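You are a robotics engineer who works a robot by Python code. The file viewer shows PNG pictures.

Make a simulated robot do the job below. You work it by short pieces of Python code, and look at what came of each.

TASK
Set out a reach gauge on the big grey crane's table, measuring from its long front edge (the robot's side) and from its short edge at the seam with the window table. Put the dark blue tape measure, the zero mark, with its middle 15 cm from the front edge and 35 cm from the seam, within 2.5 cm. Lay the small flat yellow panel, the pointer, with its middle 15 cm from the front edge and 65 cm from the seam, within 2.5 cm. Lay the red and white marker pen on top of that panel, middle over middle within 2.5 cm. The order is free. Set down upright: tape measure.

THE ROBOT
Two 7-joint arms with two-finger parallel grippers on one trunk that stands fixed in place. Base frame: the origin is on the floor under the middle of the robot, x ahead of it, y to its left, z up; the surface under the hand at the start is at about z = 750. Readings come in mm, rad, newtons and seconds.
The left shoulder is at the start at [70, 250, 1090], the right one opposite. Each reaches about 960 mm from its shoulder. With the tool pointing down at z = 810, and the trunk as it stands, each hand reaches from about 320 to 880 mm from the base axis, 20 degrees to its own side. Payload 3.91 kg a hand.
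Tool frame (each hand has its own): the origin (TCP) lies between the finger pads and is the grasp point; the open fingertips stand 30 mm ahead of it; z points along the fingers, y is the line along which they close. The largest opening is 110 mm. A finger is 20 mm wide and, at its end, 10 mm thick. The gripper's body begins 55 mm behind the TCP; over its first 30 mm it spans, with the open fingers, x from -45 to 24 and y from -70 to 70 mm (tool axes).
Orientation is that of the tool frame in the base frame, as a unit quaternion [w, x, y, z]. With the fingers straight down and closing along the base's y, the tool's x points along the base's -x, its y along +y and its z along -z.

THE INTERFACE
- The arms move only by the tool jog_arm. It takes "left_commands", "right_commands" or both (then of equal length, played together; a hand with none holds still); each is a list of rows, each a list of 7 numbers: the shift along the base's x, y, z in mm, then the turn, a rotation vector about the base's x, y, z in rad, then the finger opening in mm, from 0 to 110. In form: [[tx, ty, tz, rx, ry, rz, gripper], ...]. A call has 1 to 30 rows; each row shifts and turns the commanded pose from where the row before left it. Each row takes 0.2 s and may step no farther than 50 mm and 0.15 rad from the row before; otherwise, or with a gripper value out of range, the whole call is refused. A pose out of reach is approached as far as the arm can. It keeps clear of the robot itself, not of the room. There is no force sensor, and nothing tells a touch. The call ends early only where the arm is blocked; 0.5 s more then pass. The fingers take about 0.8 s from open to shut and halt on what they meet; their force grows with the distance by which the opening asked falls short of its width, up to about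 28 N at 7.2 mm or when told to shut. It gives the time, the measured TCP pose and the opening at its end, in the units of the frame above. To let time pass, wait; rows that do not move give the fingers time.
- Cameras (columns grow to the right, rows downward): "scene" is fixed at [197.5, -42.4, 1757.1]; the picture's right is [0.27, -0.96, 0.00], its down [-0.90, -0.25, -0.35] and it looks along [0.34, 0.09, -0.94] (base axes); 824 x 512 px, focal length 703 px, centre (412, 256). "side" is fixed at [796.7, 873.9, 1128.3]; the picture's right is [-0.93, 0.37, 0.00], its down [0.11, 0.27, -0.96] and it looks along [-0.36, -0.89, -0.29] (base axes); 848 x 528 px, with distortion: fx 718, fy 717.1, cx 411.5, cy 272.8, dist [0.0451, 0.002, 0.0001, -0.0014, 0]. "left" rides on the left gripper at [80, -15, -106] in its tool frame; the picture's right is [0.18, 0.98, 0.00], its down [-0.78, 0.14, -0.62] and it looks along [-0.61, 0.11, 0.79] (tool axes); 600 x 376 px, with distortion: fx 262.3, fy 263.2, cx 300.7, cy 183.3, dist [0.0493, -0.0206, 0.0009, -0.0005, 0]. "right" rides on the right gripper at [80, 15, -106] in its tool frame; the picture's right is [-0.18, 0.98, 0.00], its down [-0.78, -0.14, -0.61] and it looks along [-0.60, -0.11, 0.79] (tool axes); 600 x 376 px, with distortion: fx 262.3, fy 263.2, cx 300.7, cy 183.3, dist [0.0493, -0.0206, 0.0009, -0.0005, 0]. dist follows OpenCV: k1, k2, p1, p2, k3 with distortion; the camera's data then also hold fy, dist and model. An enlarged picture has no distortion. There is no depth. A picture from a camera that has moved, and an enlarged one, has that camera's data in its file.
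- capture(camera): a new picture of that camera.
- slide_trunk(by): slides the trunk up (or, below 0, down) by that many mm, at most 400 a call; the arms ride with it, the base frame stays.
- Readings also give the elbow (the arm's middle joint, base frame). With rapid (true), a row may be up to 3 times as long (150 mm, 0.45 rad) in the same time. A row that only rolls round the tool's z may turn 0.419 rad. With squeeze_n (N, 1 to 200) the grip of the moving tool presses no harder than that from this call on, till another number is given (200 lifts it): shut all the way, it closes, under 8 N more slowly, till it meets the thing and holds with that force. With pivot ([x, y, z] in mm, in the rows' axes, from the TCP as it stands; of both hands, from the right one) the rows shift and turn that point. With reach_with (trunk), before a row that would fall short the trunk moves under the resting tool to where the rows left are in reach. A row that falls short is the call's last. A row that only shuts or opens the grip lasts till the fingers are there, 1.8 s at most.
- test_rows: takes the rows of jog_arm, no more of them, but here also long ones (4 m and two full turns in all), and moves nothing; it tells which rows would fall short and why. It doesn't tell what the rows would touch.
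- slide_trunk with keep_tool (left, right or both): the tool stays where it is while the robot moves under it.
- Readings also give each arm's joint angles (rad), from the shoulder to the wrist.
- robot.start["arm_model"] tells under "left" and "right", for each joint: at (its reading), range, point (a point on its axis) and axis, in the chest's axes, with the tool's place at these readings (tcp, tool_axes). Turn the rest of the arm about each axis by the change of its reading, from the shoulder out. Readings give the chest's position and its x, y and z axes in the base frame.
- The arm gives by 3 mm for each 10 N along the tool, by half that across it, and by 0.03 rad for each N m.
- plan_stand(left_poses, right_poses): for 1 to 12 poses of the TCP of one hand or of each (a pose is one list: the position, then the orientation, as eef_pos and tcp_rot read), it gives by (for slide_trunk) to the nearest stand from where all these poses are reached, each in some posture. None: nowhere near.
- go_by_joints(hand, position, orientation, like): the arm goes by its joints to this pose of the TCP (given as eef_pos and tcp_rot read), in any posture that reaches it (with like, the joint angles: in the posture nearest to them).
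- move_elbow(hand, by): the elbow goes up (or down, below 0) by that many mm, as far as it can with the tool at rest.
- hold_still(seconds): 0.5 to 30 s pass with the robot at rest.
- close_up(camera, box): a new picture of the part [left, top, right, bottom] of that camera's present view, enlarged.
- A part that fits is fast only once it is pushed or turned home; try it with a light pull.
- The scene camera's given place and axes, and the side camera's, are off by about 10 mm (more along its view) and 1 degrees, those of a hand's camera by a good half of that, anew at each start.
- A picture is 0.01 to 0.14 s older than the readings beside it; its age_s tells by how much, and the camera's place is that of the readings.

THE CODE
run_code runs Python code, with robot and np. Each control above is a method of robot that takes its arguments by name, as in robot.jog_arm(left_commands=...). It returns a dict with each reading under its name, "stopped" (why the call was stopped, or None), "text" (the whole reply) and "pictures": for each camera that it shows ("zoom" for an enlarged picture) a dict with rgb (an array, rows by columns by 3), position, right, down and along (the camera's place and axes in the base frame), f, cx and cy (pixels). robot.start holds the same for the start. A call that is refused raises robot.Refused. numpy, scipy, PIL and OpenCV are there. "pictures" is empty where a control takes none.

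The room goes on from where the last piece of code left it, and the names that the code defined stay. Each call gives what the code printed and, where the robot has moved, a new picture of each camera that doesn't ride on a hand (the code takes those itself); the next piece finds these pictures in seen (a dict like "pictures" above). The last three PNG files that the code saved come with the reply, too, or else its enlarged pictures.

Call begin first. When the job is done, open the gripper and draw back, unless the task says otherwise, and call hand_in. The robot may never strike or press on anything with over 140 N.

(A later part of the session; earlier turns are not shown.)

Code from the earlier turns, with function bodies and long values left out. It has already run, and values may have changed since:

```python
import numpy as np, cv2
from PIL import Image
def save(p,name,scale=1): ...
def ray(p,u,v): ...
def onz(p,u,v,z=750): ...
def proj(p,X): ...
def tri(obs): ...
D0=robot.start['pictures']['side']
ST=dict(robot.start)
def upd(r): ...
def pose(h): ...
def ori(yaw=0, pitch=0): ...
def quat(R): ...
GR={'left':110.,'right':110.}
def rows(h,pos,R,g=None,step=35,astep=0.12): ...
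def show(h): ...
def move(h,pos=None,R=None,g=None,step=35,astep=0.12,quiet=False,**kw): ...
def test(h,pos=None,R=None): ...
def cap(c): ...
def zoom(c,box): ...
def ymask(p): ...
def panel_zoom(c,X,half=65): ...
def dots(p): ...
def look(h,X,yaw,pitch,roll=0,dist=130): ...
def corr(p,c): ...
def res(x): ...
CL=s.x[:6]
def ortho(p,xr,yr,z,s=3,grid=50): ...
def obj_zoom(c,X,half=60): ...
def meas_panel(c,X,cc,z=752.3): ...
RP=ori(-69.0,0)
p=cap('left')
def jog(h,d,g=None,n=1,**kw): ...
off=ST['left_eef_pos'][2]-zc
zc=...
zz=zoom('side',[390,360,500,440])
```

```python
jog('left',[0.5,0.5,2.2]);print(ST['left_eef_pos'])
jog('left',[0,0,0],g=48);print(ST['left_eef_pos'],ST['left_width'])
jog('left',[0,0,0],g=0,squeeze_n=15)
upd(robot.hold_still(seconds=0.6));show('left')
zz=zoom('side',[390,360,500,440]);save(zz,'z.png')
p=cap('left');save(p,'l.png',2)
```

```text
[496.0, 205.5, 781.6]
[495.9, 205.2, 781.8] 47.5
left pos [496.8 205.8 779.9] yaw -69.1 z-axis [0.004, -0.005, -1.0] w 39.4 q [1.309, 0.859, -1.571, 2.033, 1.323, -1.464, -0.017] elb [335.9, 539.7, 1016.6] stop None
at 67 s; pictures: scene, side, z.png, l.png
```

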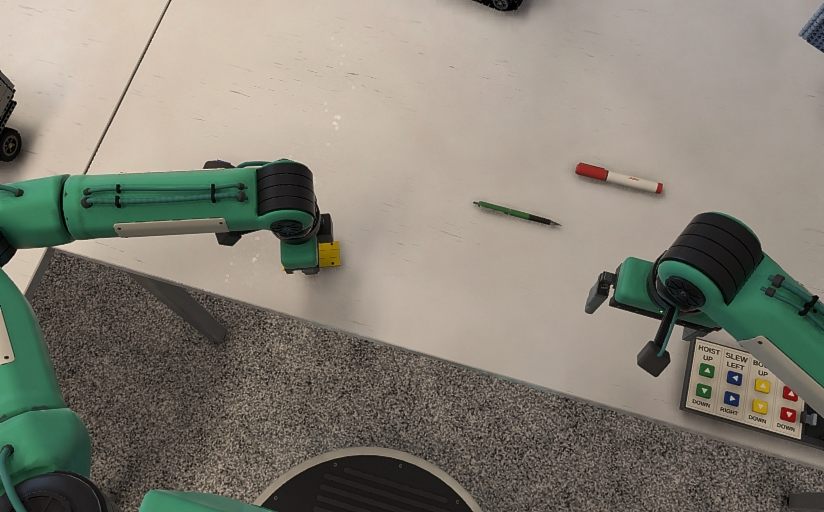

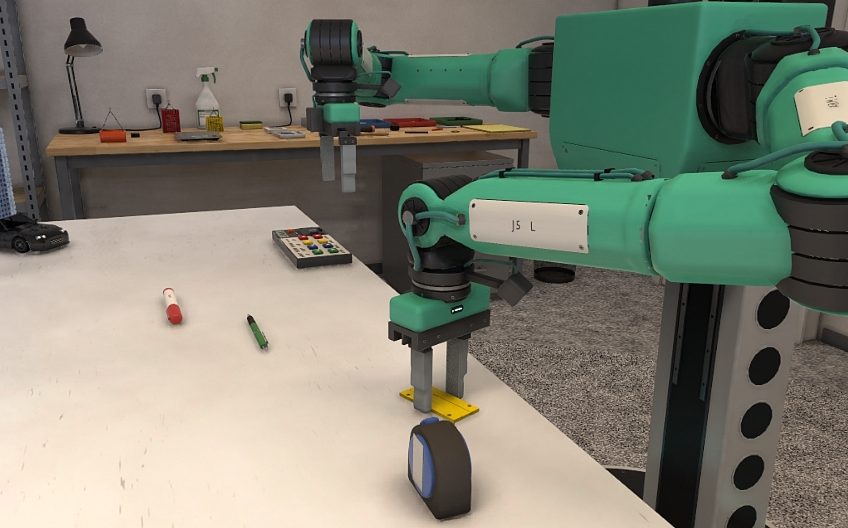

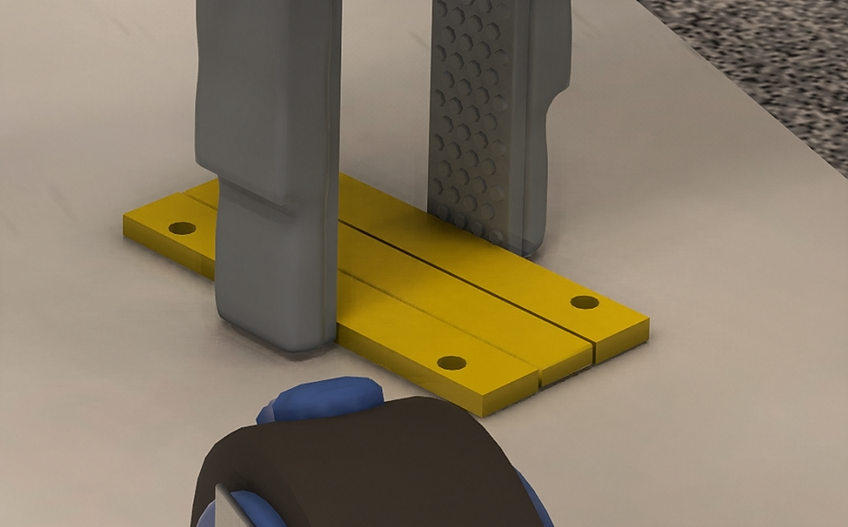

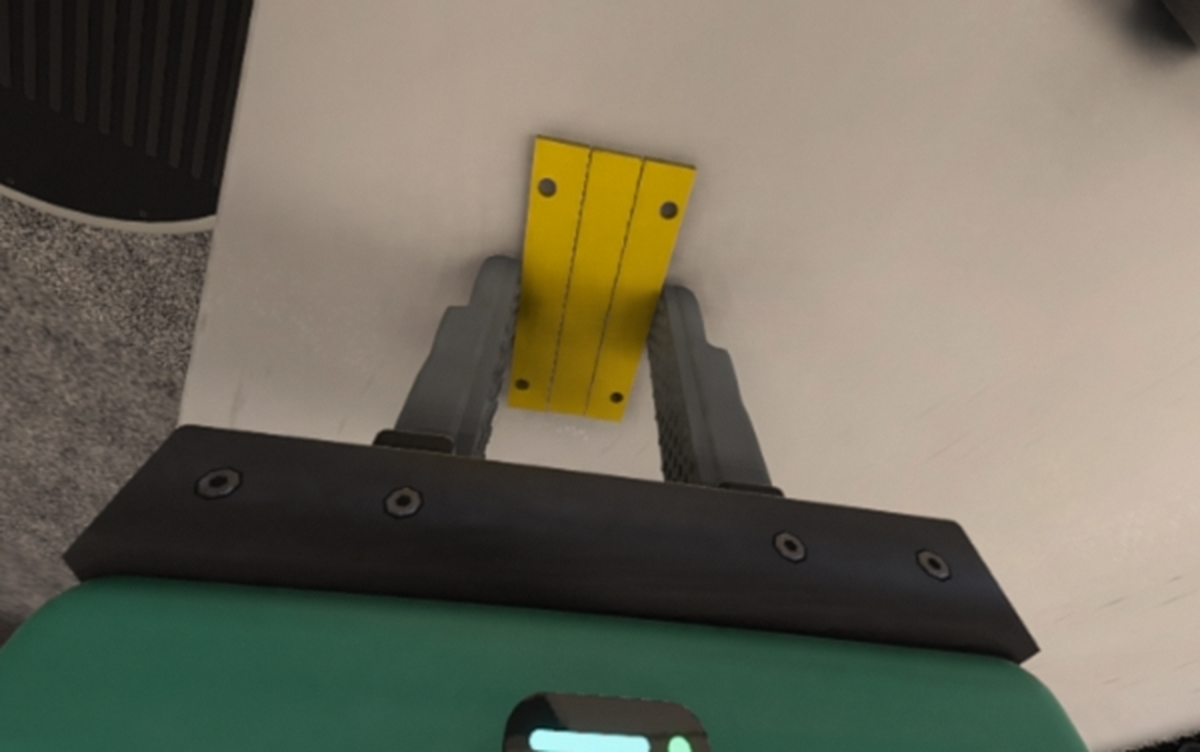

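```python
jog('left',[0,0,25],n=5);show('left')
move('right',[600,-320,960],ori(0,0))
zz=zoom('side',[380,340,510,440]);save(zz,'z.png')
p=cap('left');save(p,'l.png',2)
test('left',[549.5,-51,805],ori(-90,0))
```

```text
left pos [495.7 205.4 805.5] yaw -69.1 z-axis [0.004, -0.005, -1.0] w 39.4 q [1.333, 0.866, -1.552, 2.051, 1.354, -1.492, -0.014] elb [339.0, 539.5, 1031.3] stop None
right pos [ 601.6 -317.9  961.2] yaw 0.2 z-axis [0.002, 0.0, -1.0] w 110.1 q [1.513, 0.93, -1.333, 1.716, 1.56, -1.761, 0.775] elb [325.8, -560.0, 1084.8] stop None
every row is in reach
at 70 s; pictures: scene, side, z.png, l.png
```

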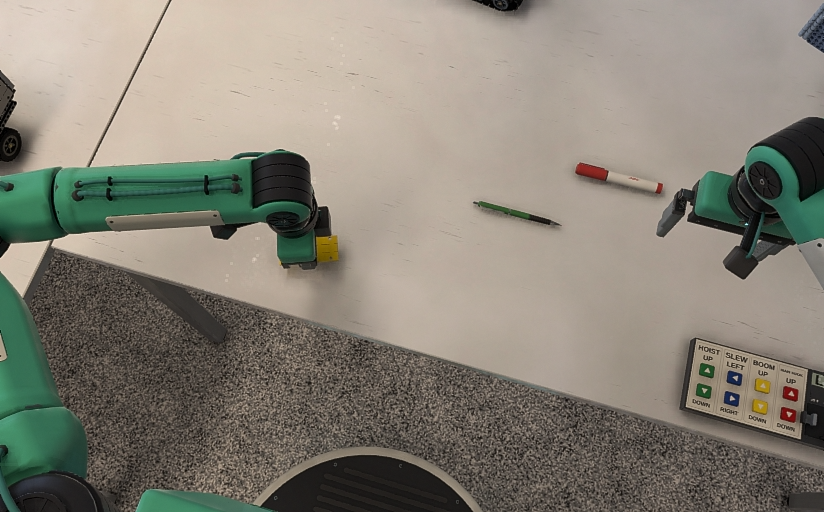

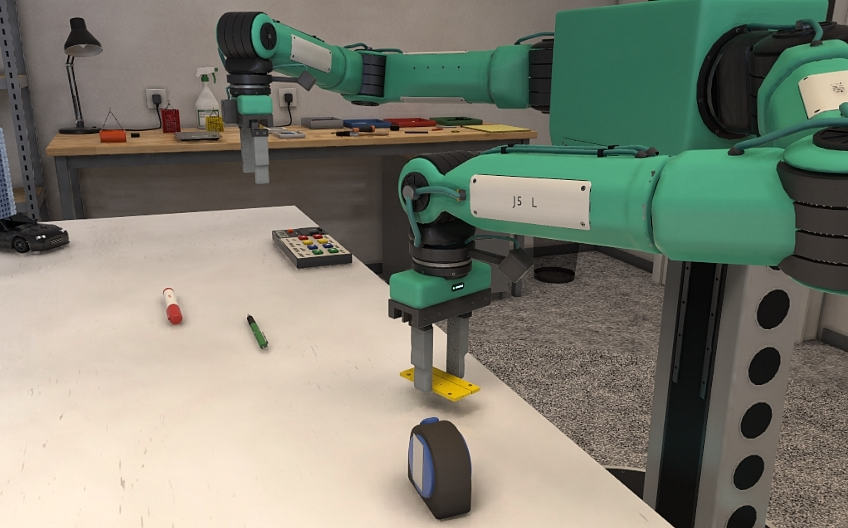

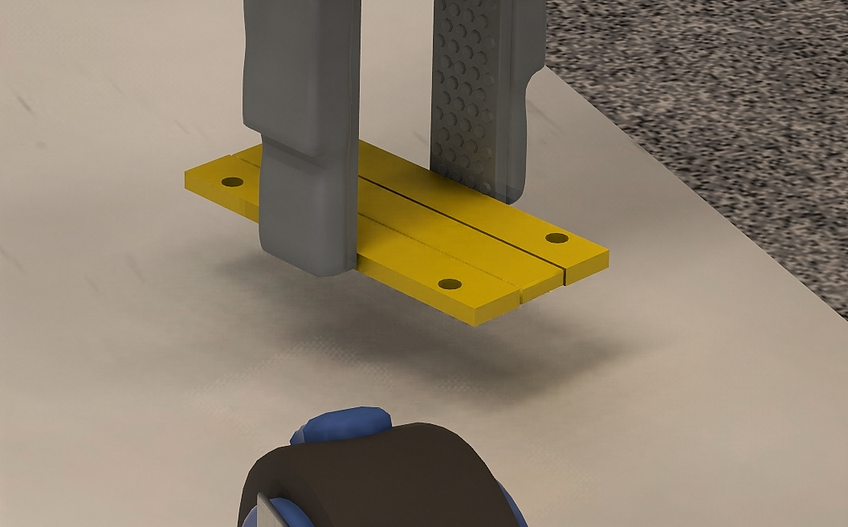

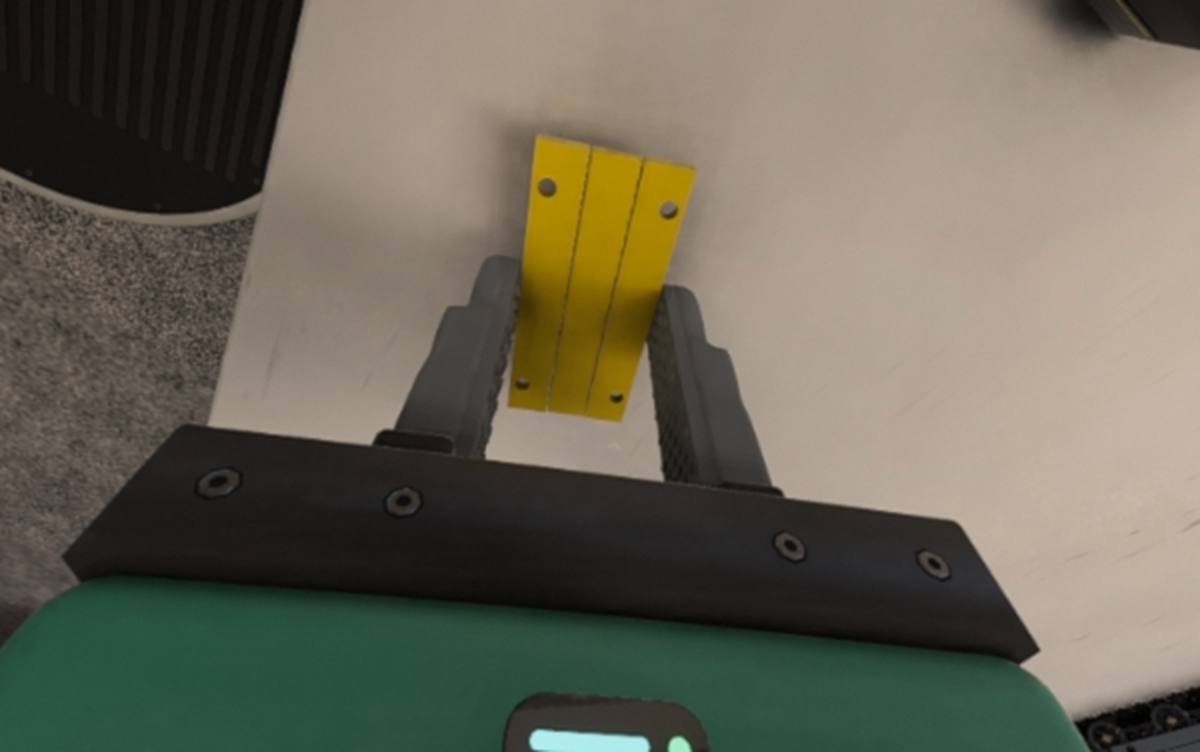

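```python
R90=ori(-90,0)
move('left',[500,190,820],None,step=12)
move('left',[549.5,-51.5,820],R90,step=20)
move('left',[549.5,-51.5,788],R90,step=8)
upd(robot.hold_still(seconds=0.6));show('left')
p=cap('left');save(p,'l.png',2)
uv=proj(D0,[[549.5,-51.5,755]])[0];zz=zoom('side',[uv[0]-60,uv[1]-45,uv[0]+60,uv[1]+35]);save(zz,'z.png')
```

```text
left pos [498.8 189.1 820.2] yaw -69.1 z-axis [0.004, -0.005, -1.0] w 39.4 q [1.354, 0.826, -1.534, 2.042, 1.379, -1.522, 0.014] elb [350.3, 530.2, 1031.1] stop None
left pos [551.4 -50.2 819. ] yaw -89.8 z-axis [-0.001, 0.001, -1.0] w 39.4 q [1.396, 0.199, -1.553, 1.585, 1.395, -1.557, -0.182] elb [460.2, 306.0, 1021.4] stop None
left pos [549.1 -52.1 788.5] yaw -89.8 z-axis [-0.001, 0.004, -1.0] w 39.4 q [1.356, 0.194, -1.592, 1.569, 1.356, -1.51, -0.183] elb [459.2, 314.2, 1008.8] stop None
left pos [548.6 -53.1 789.6] yaw -89.8 z-axis [-0.001, 0.004, -1.0] w 39.4 q [1.358, 0.192, -1.59, 1.567, 1.358, -1.511, -0.183] elb [459.2, 314.2, 1008.8] stop None
at 76 s; pictures: scene, side, l.png, z.png
```

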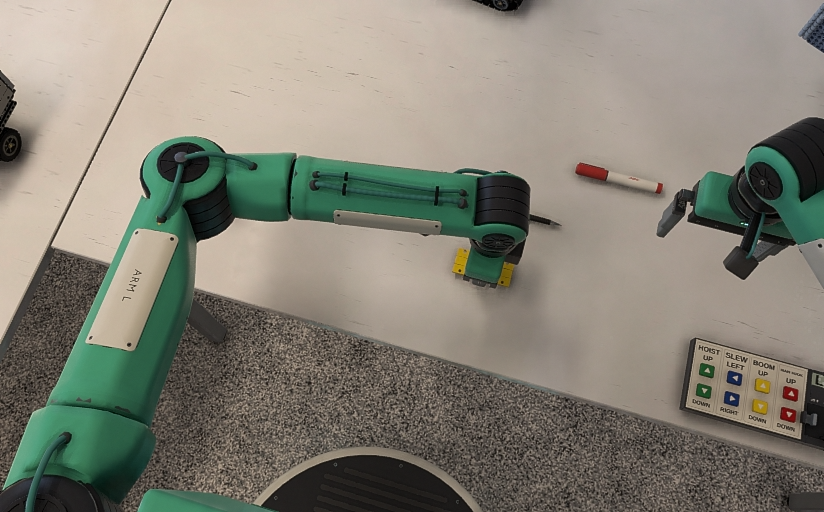

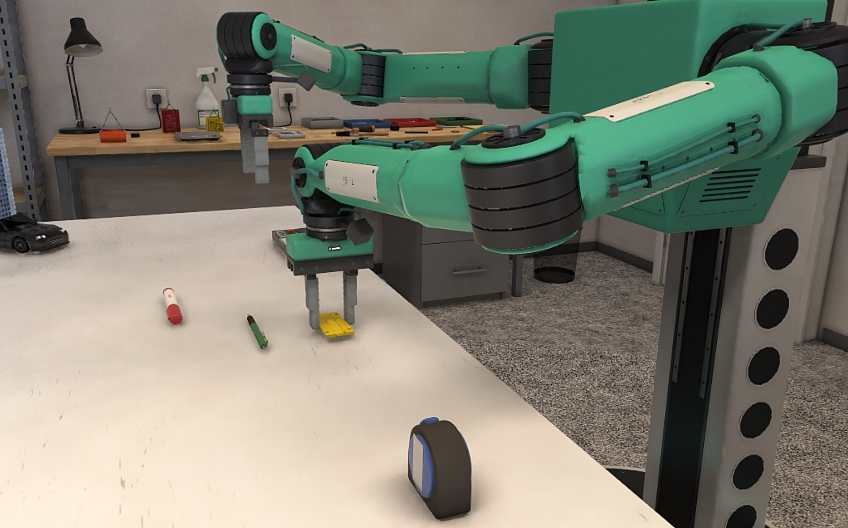

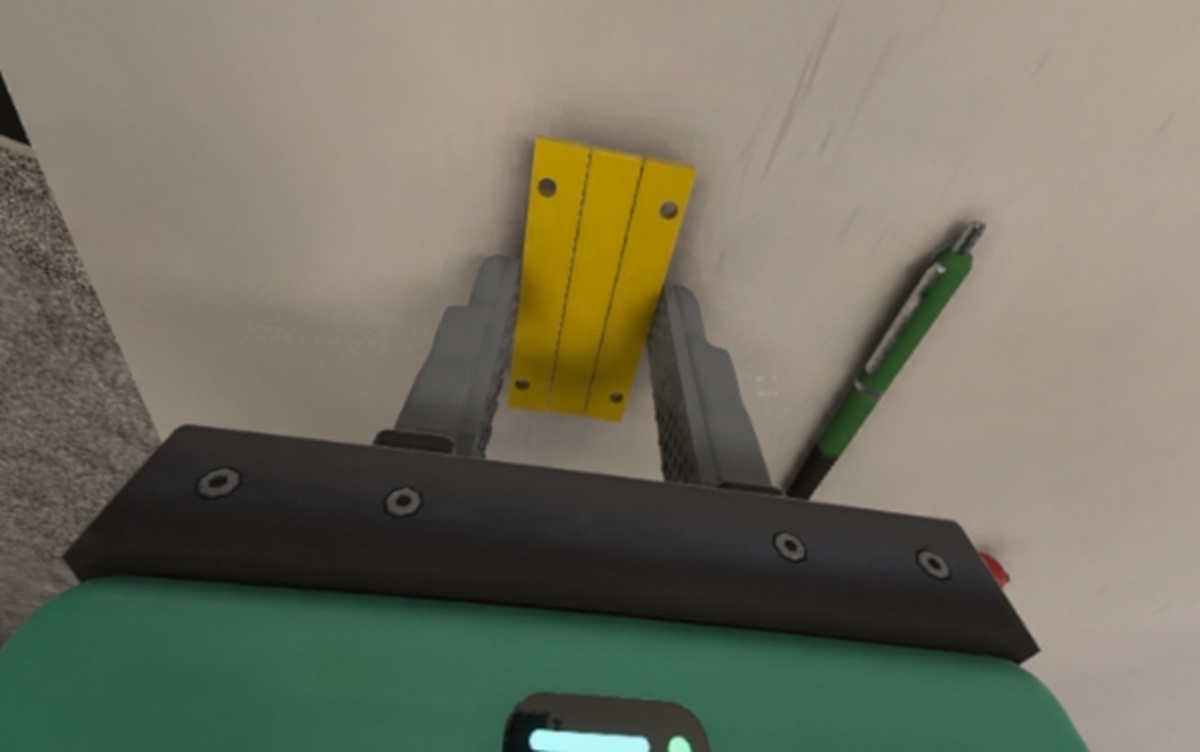

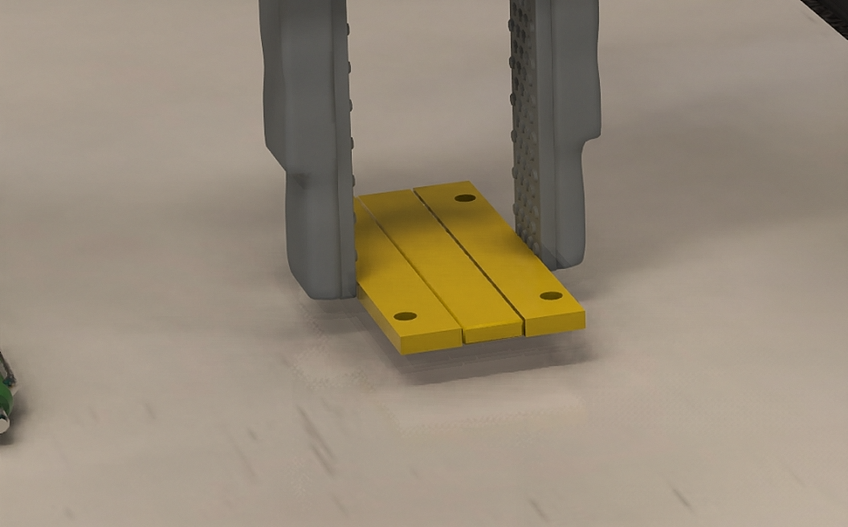

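```python
move('left',[549.5,-51.5,780.0],None,step=3)
upd(robot.hold_still(seconds=0.6));show('left')
if ST['left_eef_pos'][2]>781.0:
    jog('left',[0,0,-1.2]);show('left')
zz=zoom('side',[uv[0]-60,uv[1]-45,uv[0]+60,uv[1]+35]);save(zz,'z.png')
jog('left',[0,0,0],g=46);jog('left',[0,0,0],g=60);show('left')
jog('left',[0,0,30],n=4)
move('left',[549.5,-51.5,880],R90,step=25)
upd(robot.hold_still(seconds=0.6))
c,a,pz=meas_panel('left',[549.5,-51.5,753],CL);save(pz,'z2.png')
Image.fromarray(ortho(corr(cap('left'),CL),[350,800],[-200,100],750,2)).save('o1.png')
```

```text
left pos [550.7 -51.2 781.4] yaw -89.8 z-axis [0.003, -0.003, -1.0] w 39.4 q [1.346, 0.197, -1.597, 1.564, 1.346, -1.497, -0.19] elb [454.0, 306.5, 1003.8] stop None
left pos [550.7 -51.1 781.3] yaw -89.8 z-axis [0.003, -0.003, -1.0] w 39.4 q [1.346, 0.197, -1.595, 1.566, 1.344, -1.496, -0.19] elb [456.7, 309.1, 1002.4] stop None
left pos [550.6 -51.1 781.2] yaw -89.8 z-axis [0.003, -0.003, -1.0] w 39.4 q [1.344, 0.197, -1.595, 1.566, 1.344, -1.496, -0.188] elb [456.7, 309.1, 1002.4] stop None
left pos [550.4 -52.6 778.7] yaw -89.8 z-axis [0.001, -0.001, -1.0] w 60.1 q [1.344, 0.195, -1.597, 1.562, 1.346, -1.497, -0.19] elb [456.3, 306.7, 1001.1] stop None
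left pos [549.1 -50.2 881.5] yaw -90.3 z-axis [0.007, 0.001, -1.0] w 60.4 q [1.471, 0.206, -1.501, 1.62, 1.464, -1.623, -0.169] elb [463.3, 311.4, 1053.6] stop None
panel 4 [550.4 -51.5 752.3] angle from +y 0.4 [66.1 31.9]
at 82 s; pictures: scene, side, z.png, z2.png, o1.png
```

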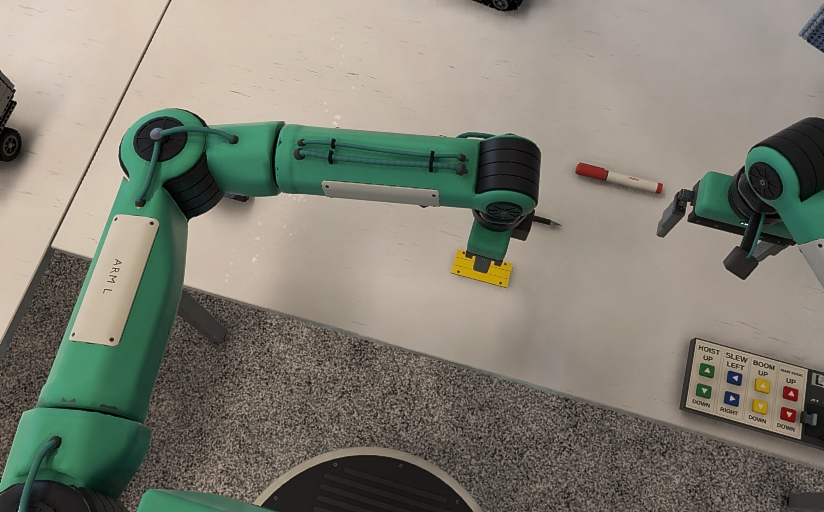

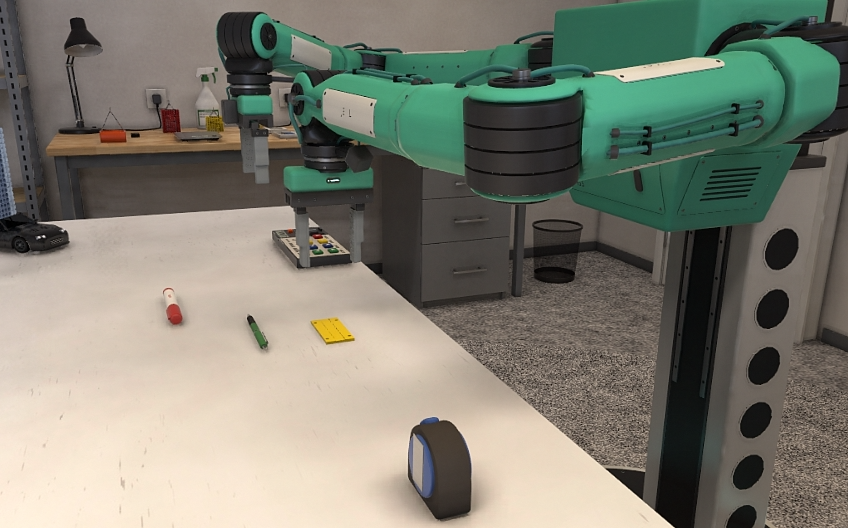

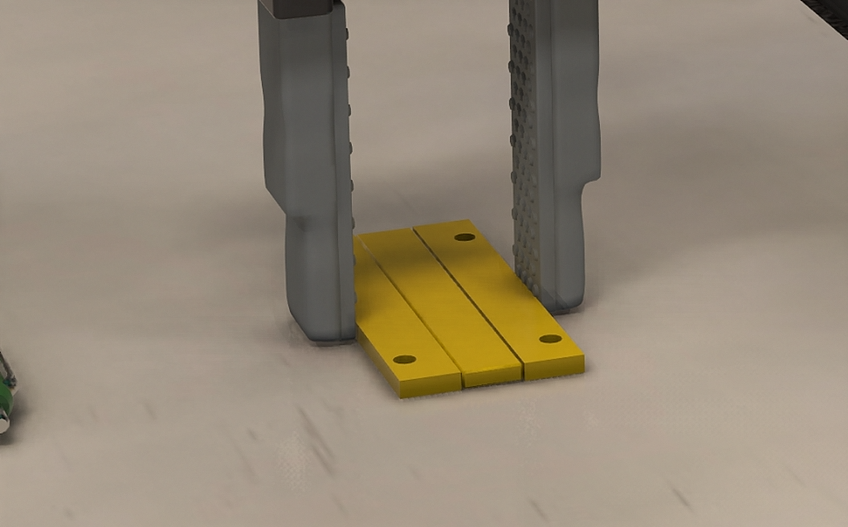

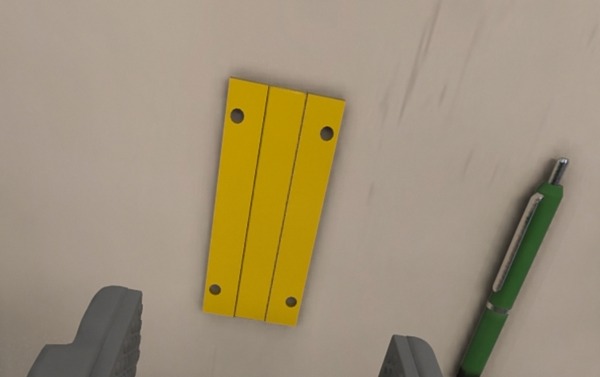

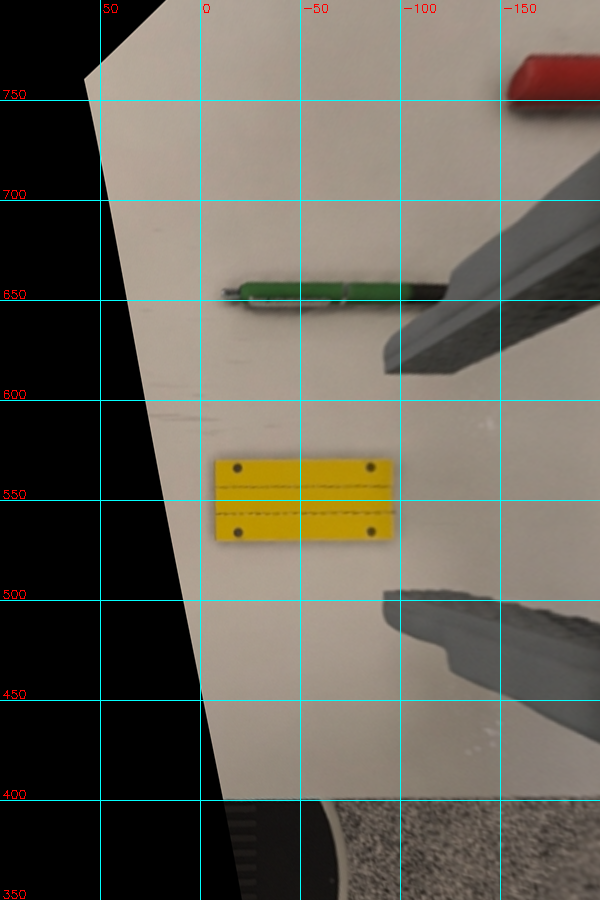

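```python
move('left',[560,100,910],R90,g=85)
move('left',[568,367,910],R90)
move('left',[568,367.5,865],R90,step=15)
upd(robot.hold_still(seconds=1.0));show('left')
tz=obj_zoom('left',[568,367,785],50)
Image.fromarray(ortho(corr(tz,CL),[520,630],[300,430],785,5,10)).save('o1.png')
save(cap('left'),'l.png',2)
```

```text
left pos [561.6  99.5 909.6] yaw -89.7 z-axis [-0.001, -0.001, -1.0] w 85.2 q [1.506, 0.555, -1.454, 1.805, 1.534, -1.663, -0.319] elb [422.5, 447.3, 1068.1] stop None
left pos [566.7 366.8 910.3] yaw -90.2 z-axis [-0.007, 0.007, -1.0] w 85.2 q [1.463, 1.086, -1.408, 1.812, 1.534, -1.653, -0.855] elb [273.9, 598.0, 1071.1] stop None
left pos [567.5 367.8 864.1] yaw -89.7 z-axis [0.001, 0.001, -1.0] w 85.2 q [1.386, 1.087, -1.428, 1.806, 1.477, -1.566, -0.852] elb [269.3, 597.5, 1056.7] stop None
left pos [567.3 367.6 864.6] yaw -89.7 z-axis [0.001, 0.001, -1.0] w 85.2 q [1.386, 1.087, -1.428, 1.808, 1.478, -1.566, -0.852] elb [269.3, 597.5, 1056.7] stop None
at 89 s; pictures: scene, side, o1.png, l.png
```

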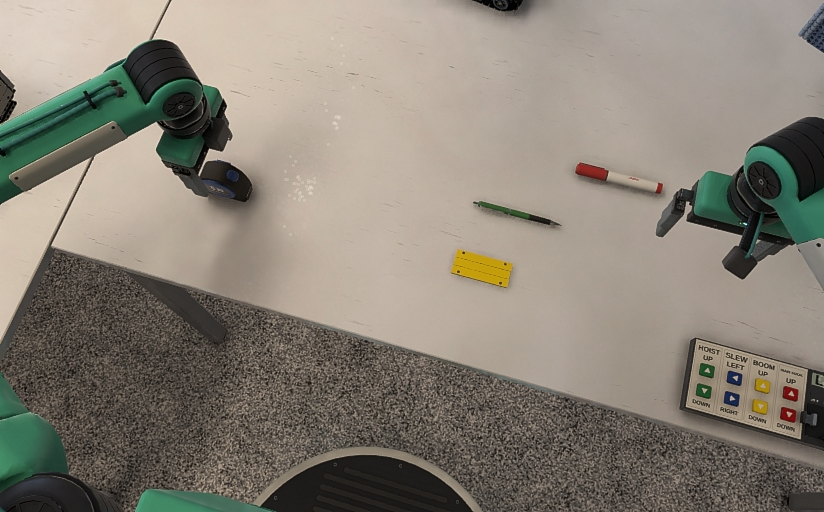

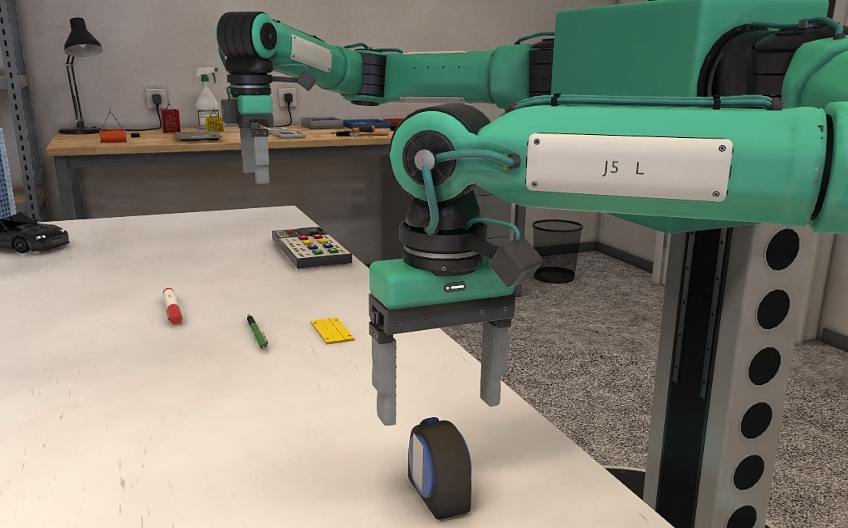

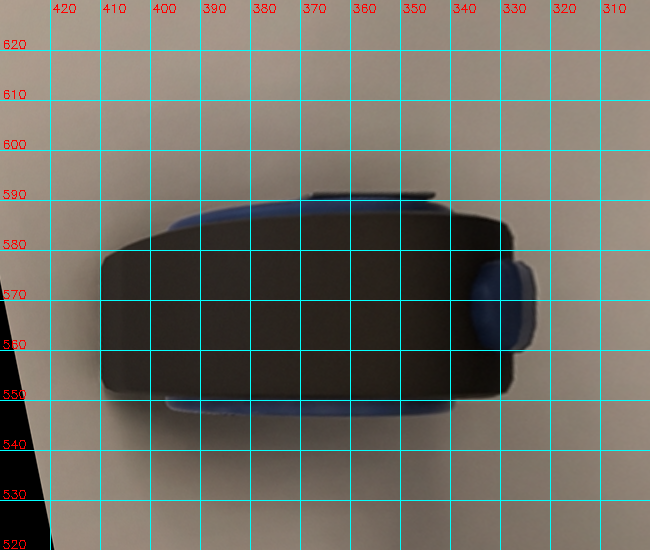

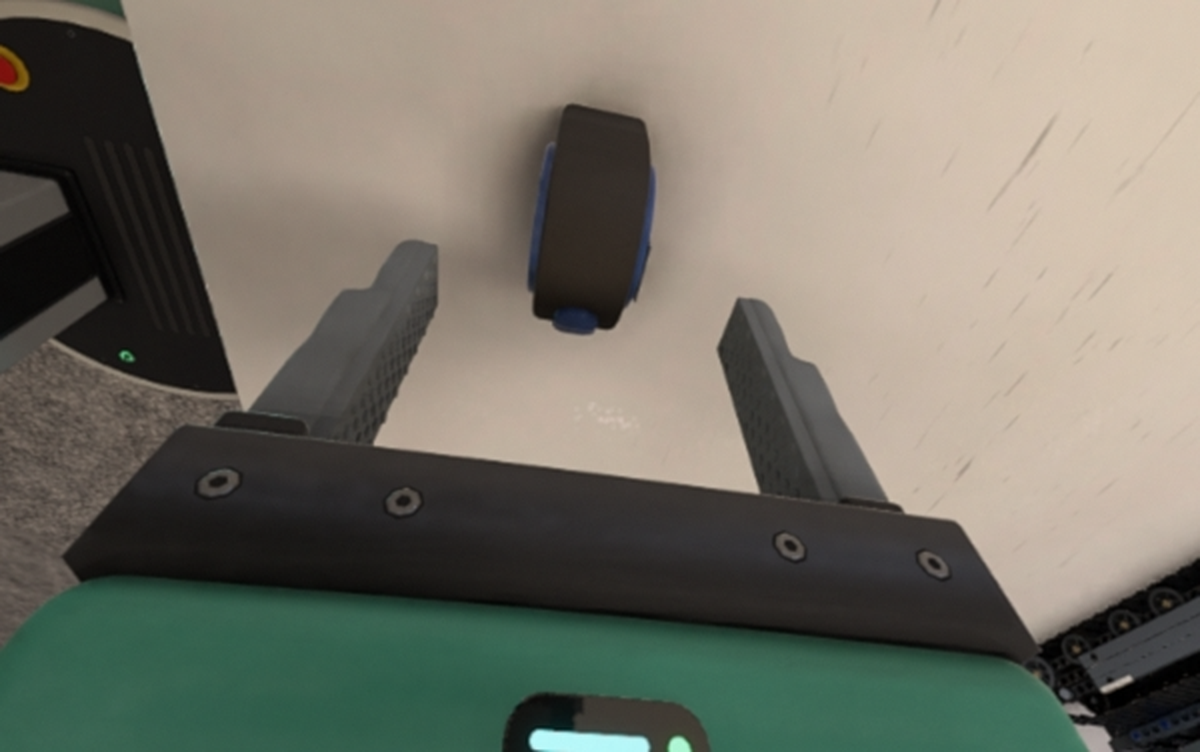

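```python
RT=ori(-89,0)
move('left',[568.5,367.5,792],RT,step=12)
upd(robot.hold_still(seconds=0.6));show('left')
save(cap('left'),'l.png',2)
zz=zoom('side',[340,390,550,528]);save(zz,'z.png')
```

```text
left pos [569.3 367.8 790.3] yaw -89.2 z-axis [0.003, -0.008, -1.0] w 85.2 q [1.299, 1.07, -1.494, 1.766, 1.412, -1.424, -0.855] elb [269.6, 593.1, 1035.4] stop None
left pos [569.  367.8 790.7] yaw -89.2 z-axis [0.003, -0.008, -1.0] w 85.2 q [1.297, 1.07, -1.494, 1.766, 1.412, -1.424, -0.855] elb [269.6, 593.1, 1035.4] stop None
at 91 s; pictures: scene, side, l.png, z.png
```

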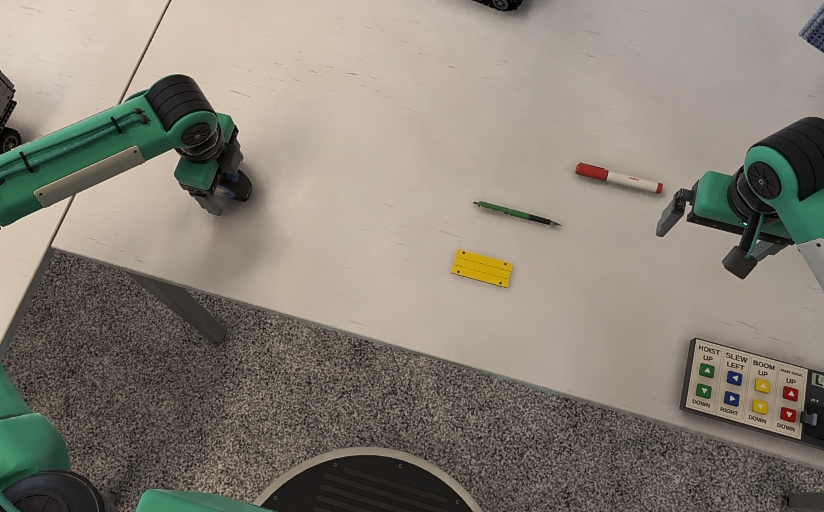

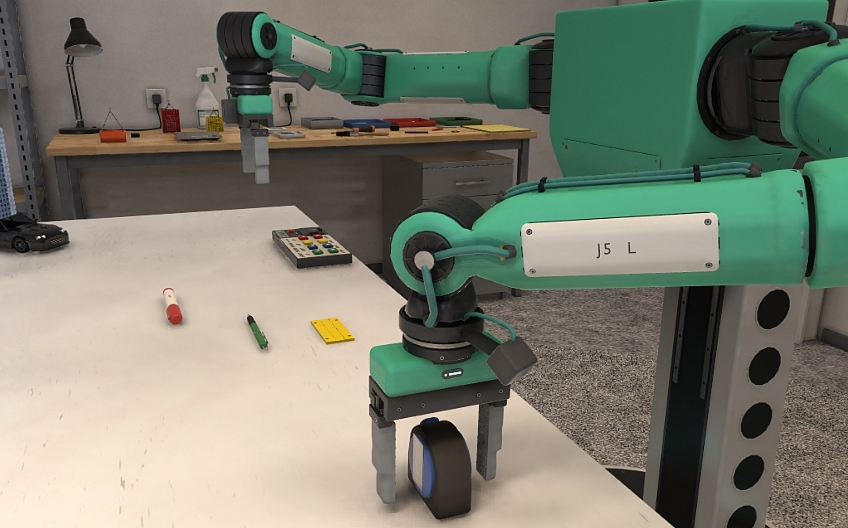

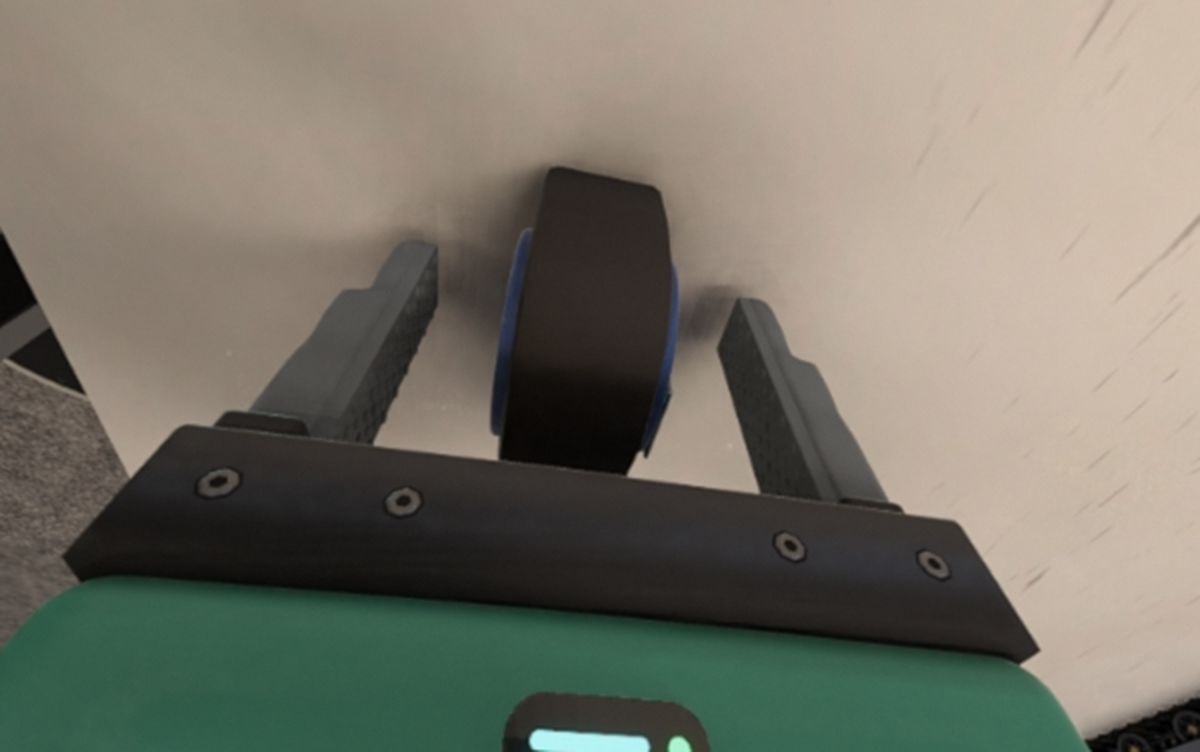

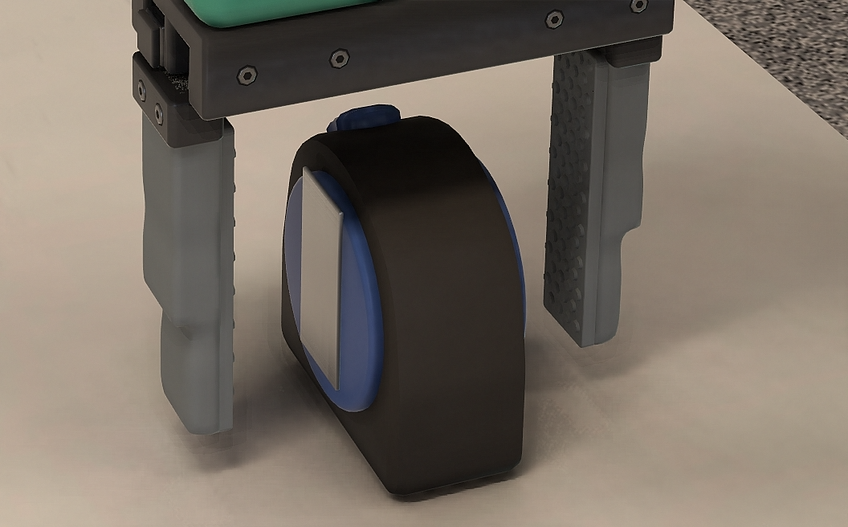

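```python
jog('left',[0,0,0],g=50)
jog('left',[0,0,0],g=0,squeeze_n=22)
upd(robot.hold_still(seconds=0.6));show('left')
TG=pose('left')
jog('left',[0,0,25],n=5);upd(robot.hold_still(seconds=0.6));show('left')
save(cap('left'),'l.png',2)
zz=zoom('side',[340,390,550,528]);save(zz,'z.png')
```

```text
left pos [570.5 368.4 792. ] yaw -89.2 z-axis [0.006, -0.008, -1.0] w 32.0 q [1.297, 1.07, -1.492, 1.768, 1.41, -1.424, -0.855] elb [272.3, 589.3, 1038.7] stop None
left pos [568.3 368.7 816.3] yaw -89.2 z-axis [0.003, -0.008, -1.0] w 32.0 q [1.326, 1.079, -1.468, 1.782, 1.436, -1.475, -0.853] elb [270.1, 593.6, 1043.5] stop None
at 96 s; pictures: scene, side, l.png, z.png
```

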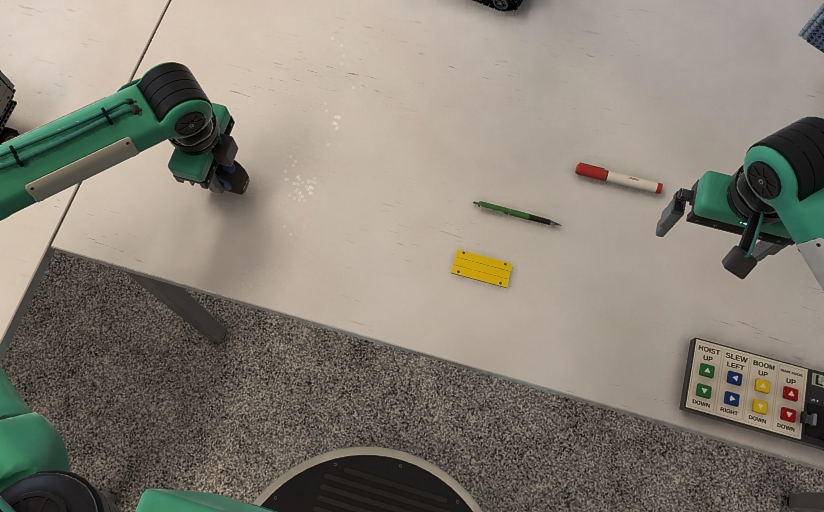

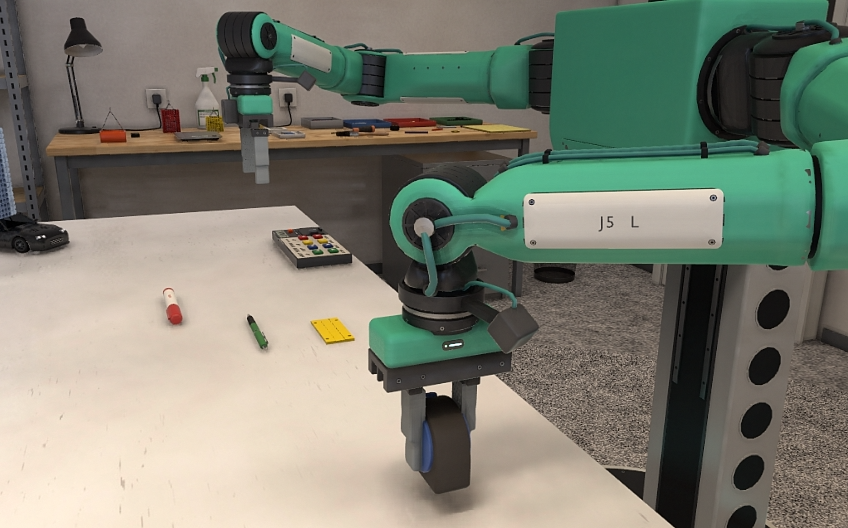

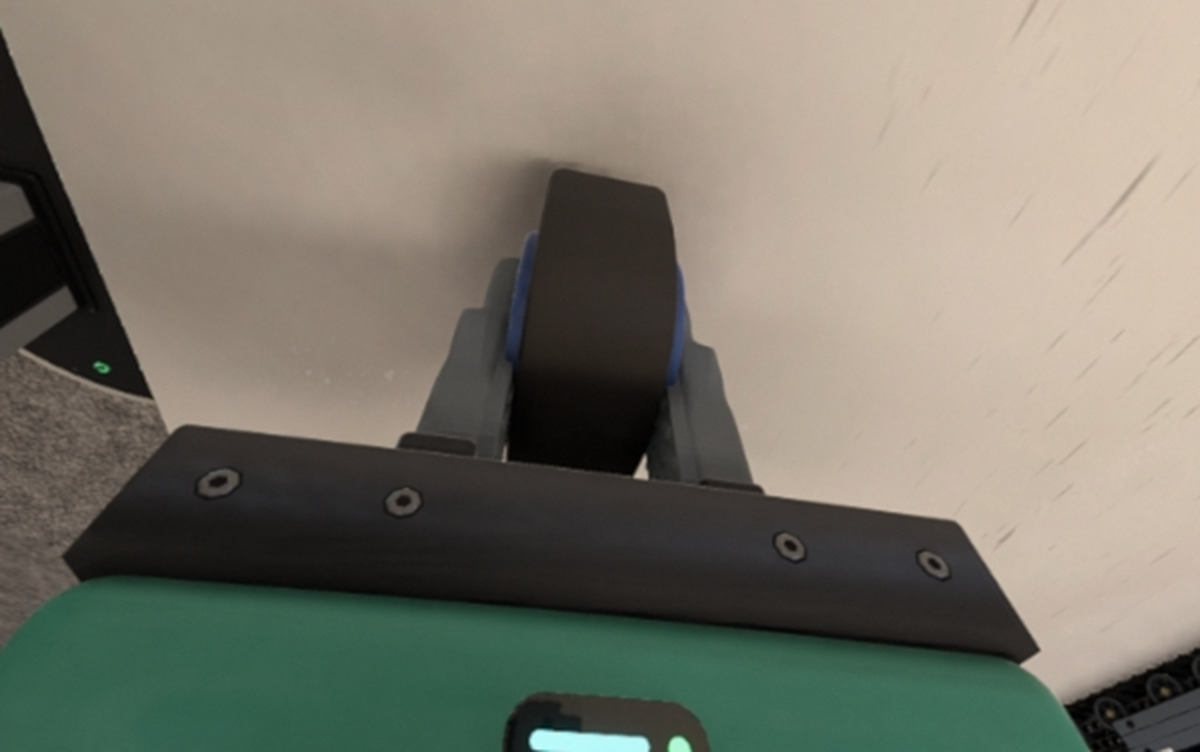

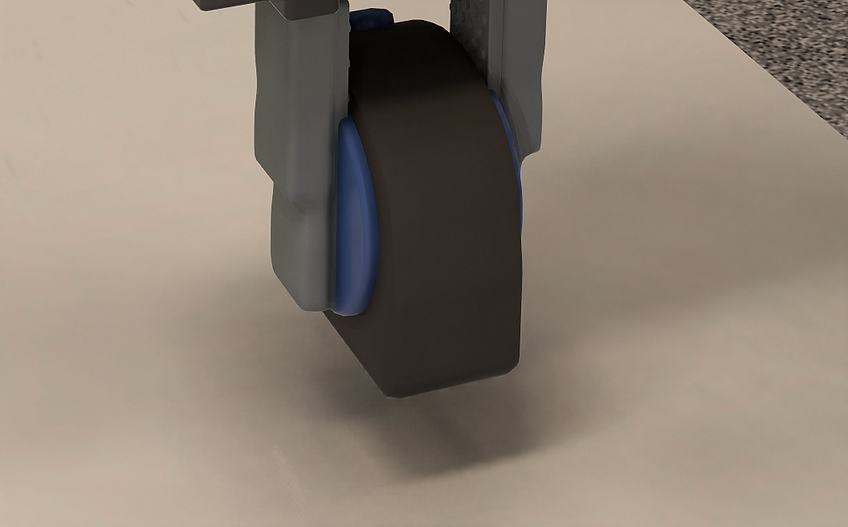

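```python
move('left',[550,250,818],None,step=15)
move('left',[550,250,797],None,step=6)
move('left',[550,250,790.5],None,step=2)
upd(robot.hold_still(seconds=0.8));show('left')
uv=proj(D0,[[550,250,780]])[0];zz=zoom('side',[uv[0]-90,uv[1]-60,uv[0]+90,uv[1]+55]);save(zz,'z.png')
save(cap('left'),'l.png',2)
```

```text
left pos [551.3 248.  818.2] yaw -89.2 z-axis [0.004, -0.007, -1.0] w 32.0 q [1.311, 0.89, -1.464, 1.887, 1.384, -1.518, -0.565] elb [328.4, 545.3, 1030.1] stop None
left pos [549.6 250.4 797.9] yaw -89.2 z-axis [0.003, -0.008, -1.0] w 32.0 q [1.292, 0.895, -1.468, 1.887, 1.368, -1.503, -0.571] elb [323.2, 550.7, 1017.0] stop None
left pos [550.6 249.7 791.8] yaw -89.2 z-axis [0.006, -0.008, -1.0] w 32.0 q [1.283, 0.892, -1.471, 1.883, 1.358, -1.494, -0.569] elb [322.7, 547.9, 1013.5] stop None
left pos [550.5 249.6 791.8] yaw -89.2 z-axis [0.006, -0.008, -1.0] w 32.0 q [1.283, 0.894, -1.471, 1.883, 1.356, -1.492, -0.567] elb [322.7, 547.9, 1013.5] stop None
at 102 s; pictures: scene, side, z.png, l.png
```

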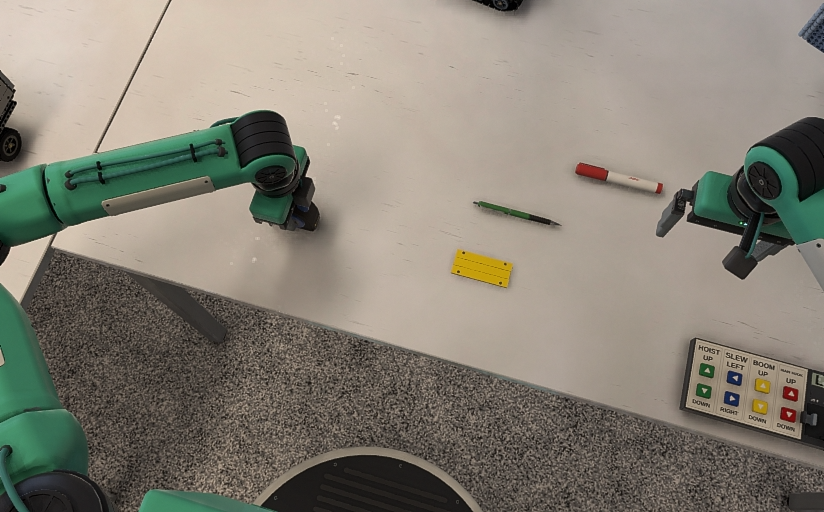

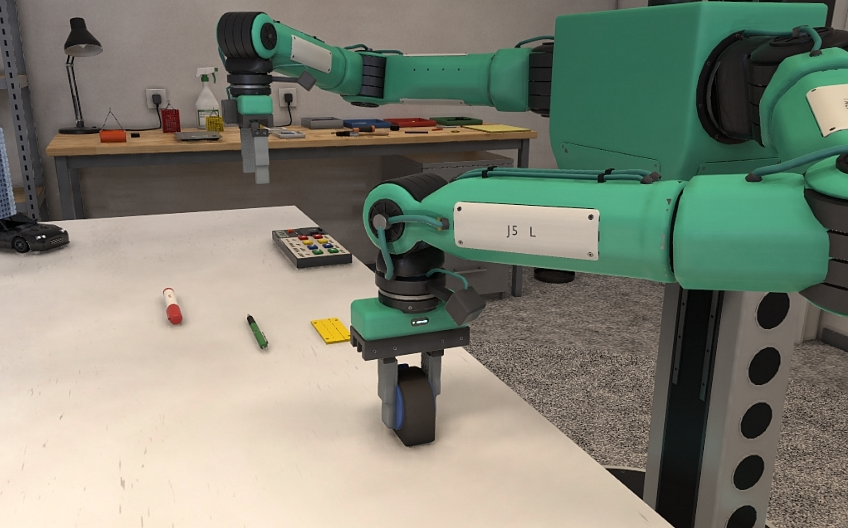

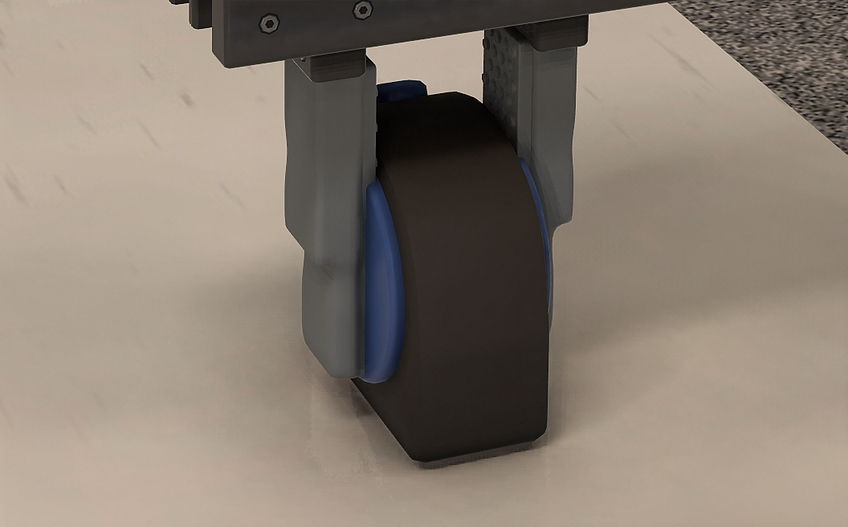

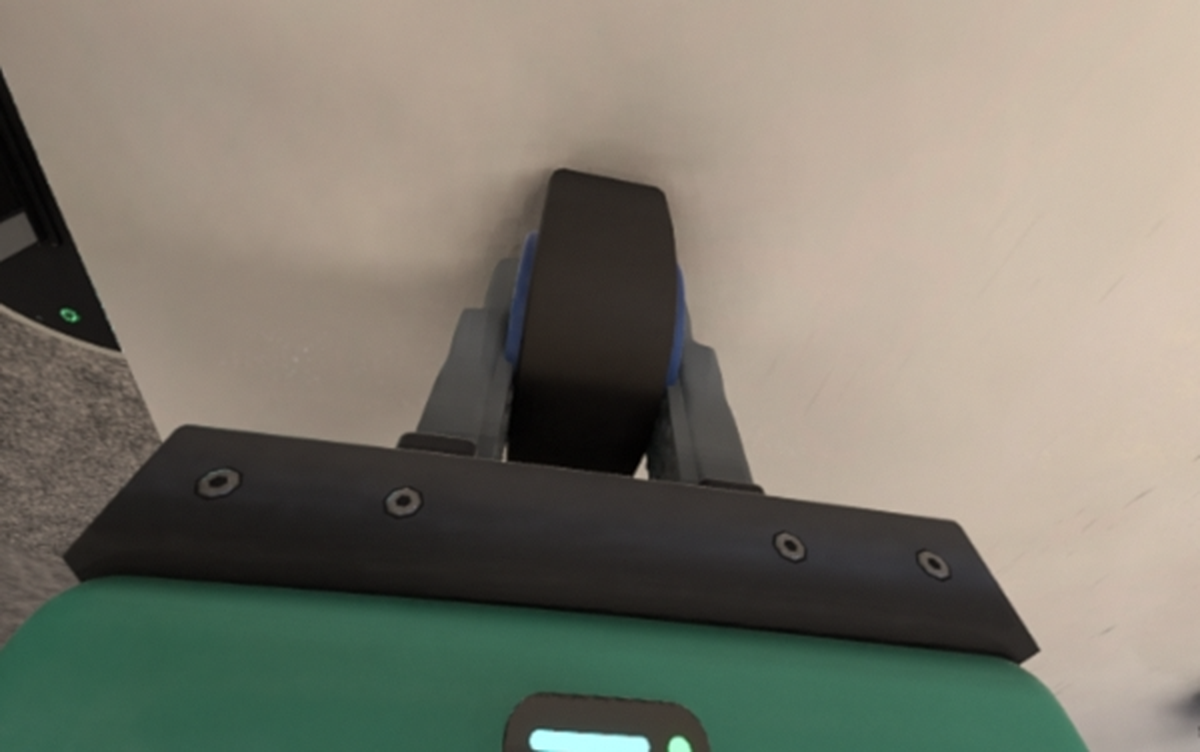

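```python
jog('left',[0,0,-1.2]);upd(robot.hold_still(seconds=0.5));show('left')
jog('left',[0,0,0],g=42);jog('left',[0,0,0],g=85)
move('left',[550,250,900],None,step=18)
upd(robot.hold_still(seconds=0.6))
ta=obj_zoom('left',[550,249,785],50)
move('left',[590,262,920],ori(0,0))
upd(robot.hold_still(seconds=0.6))
tb=obj_zoom('left',[550,249,785],50)
Image.fromarray(np.hstack([ortho(corr(ta,CL),[500,610],[185,315],785,5,10),ortho(corr(tb,CL),[500,610],[185,315],785,5,10)])).save('o1.png')
```

```text
left pos [550.5 249.6 791.8] yaw -89.2 z-axis [0.006, -0.008, -1.0] w 32.0 q [1.281, 0.892, -1.471, 1.883, 1.356, -1.492, -0.569] elb [322.7, 547.9, 1013.5] stop None
left pos [551.9 250.2 899.3] yaw -89.2 z-axis [0.004, -0.01, -1.0] w 85.4 q [1.422, 0.901, -1.377, 1.915, 1.506, -1.662, -0.553] elb [332.1, 553.4, 1055.6] stop None
left pos [590.1 260.6 921.9] yaw 0.3 z-axis [-0.004, 0.002, -1.0] w 85.4 q [1.456, 0.853, -1.354, 1.778, 1.524, -1.714, 0.918] elb [347.2, 538.7, 1060.7] stop None
at 110 s; pictures: scene, side, o1.png
```

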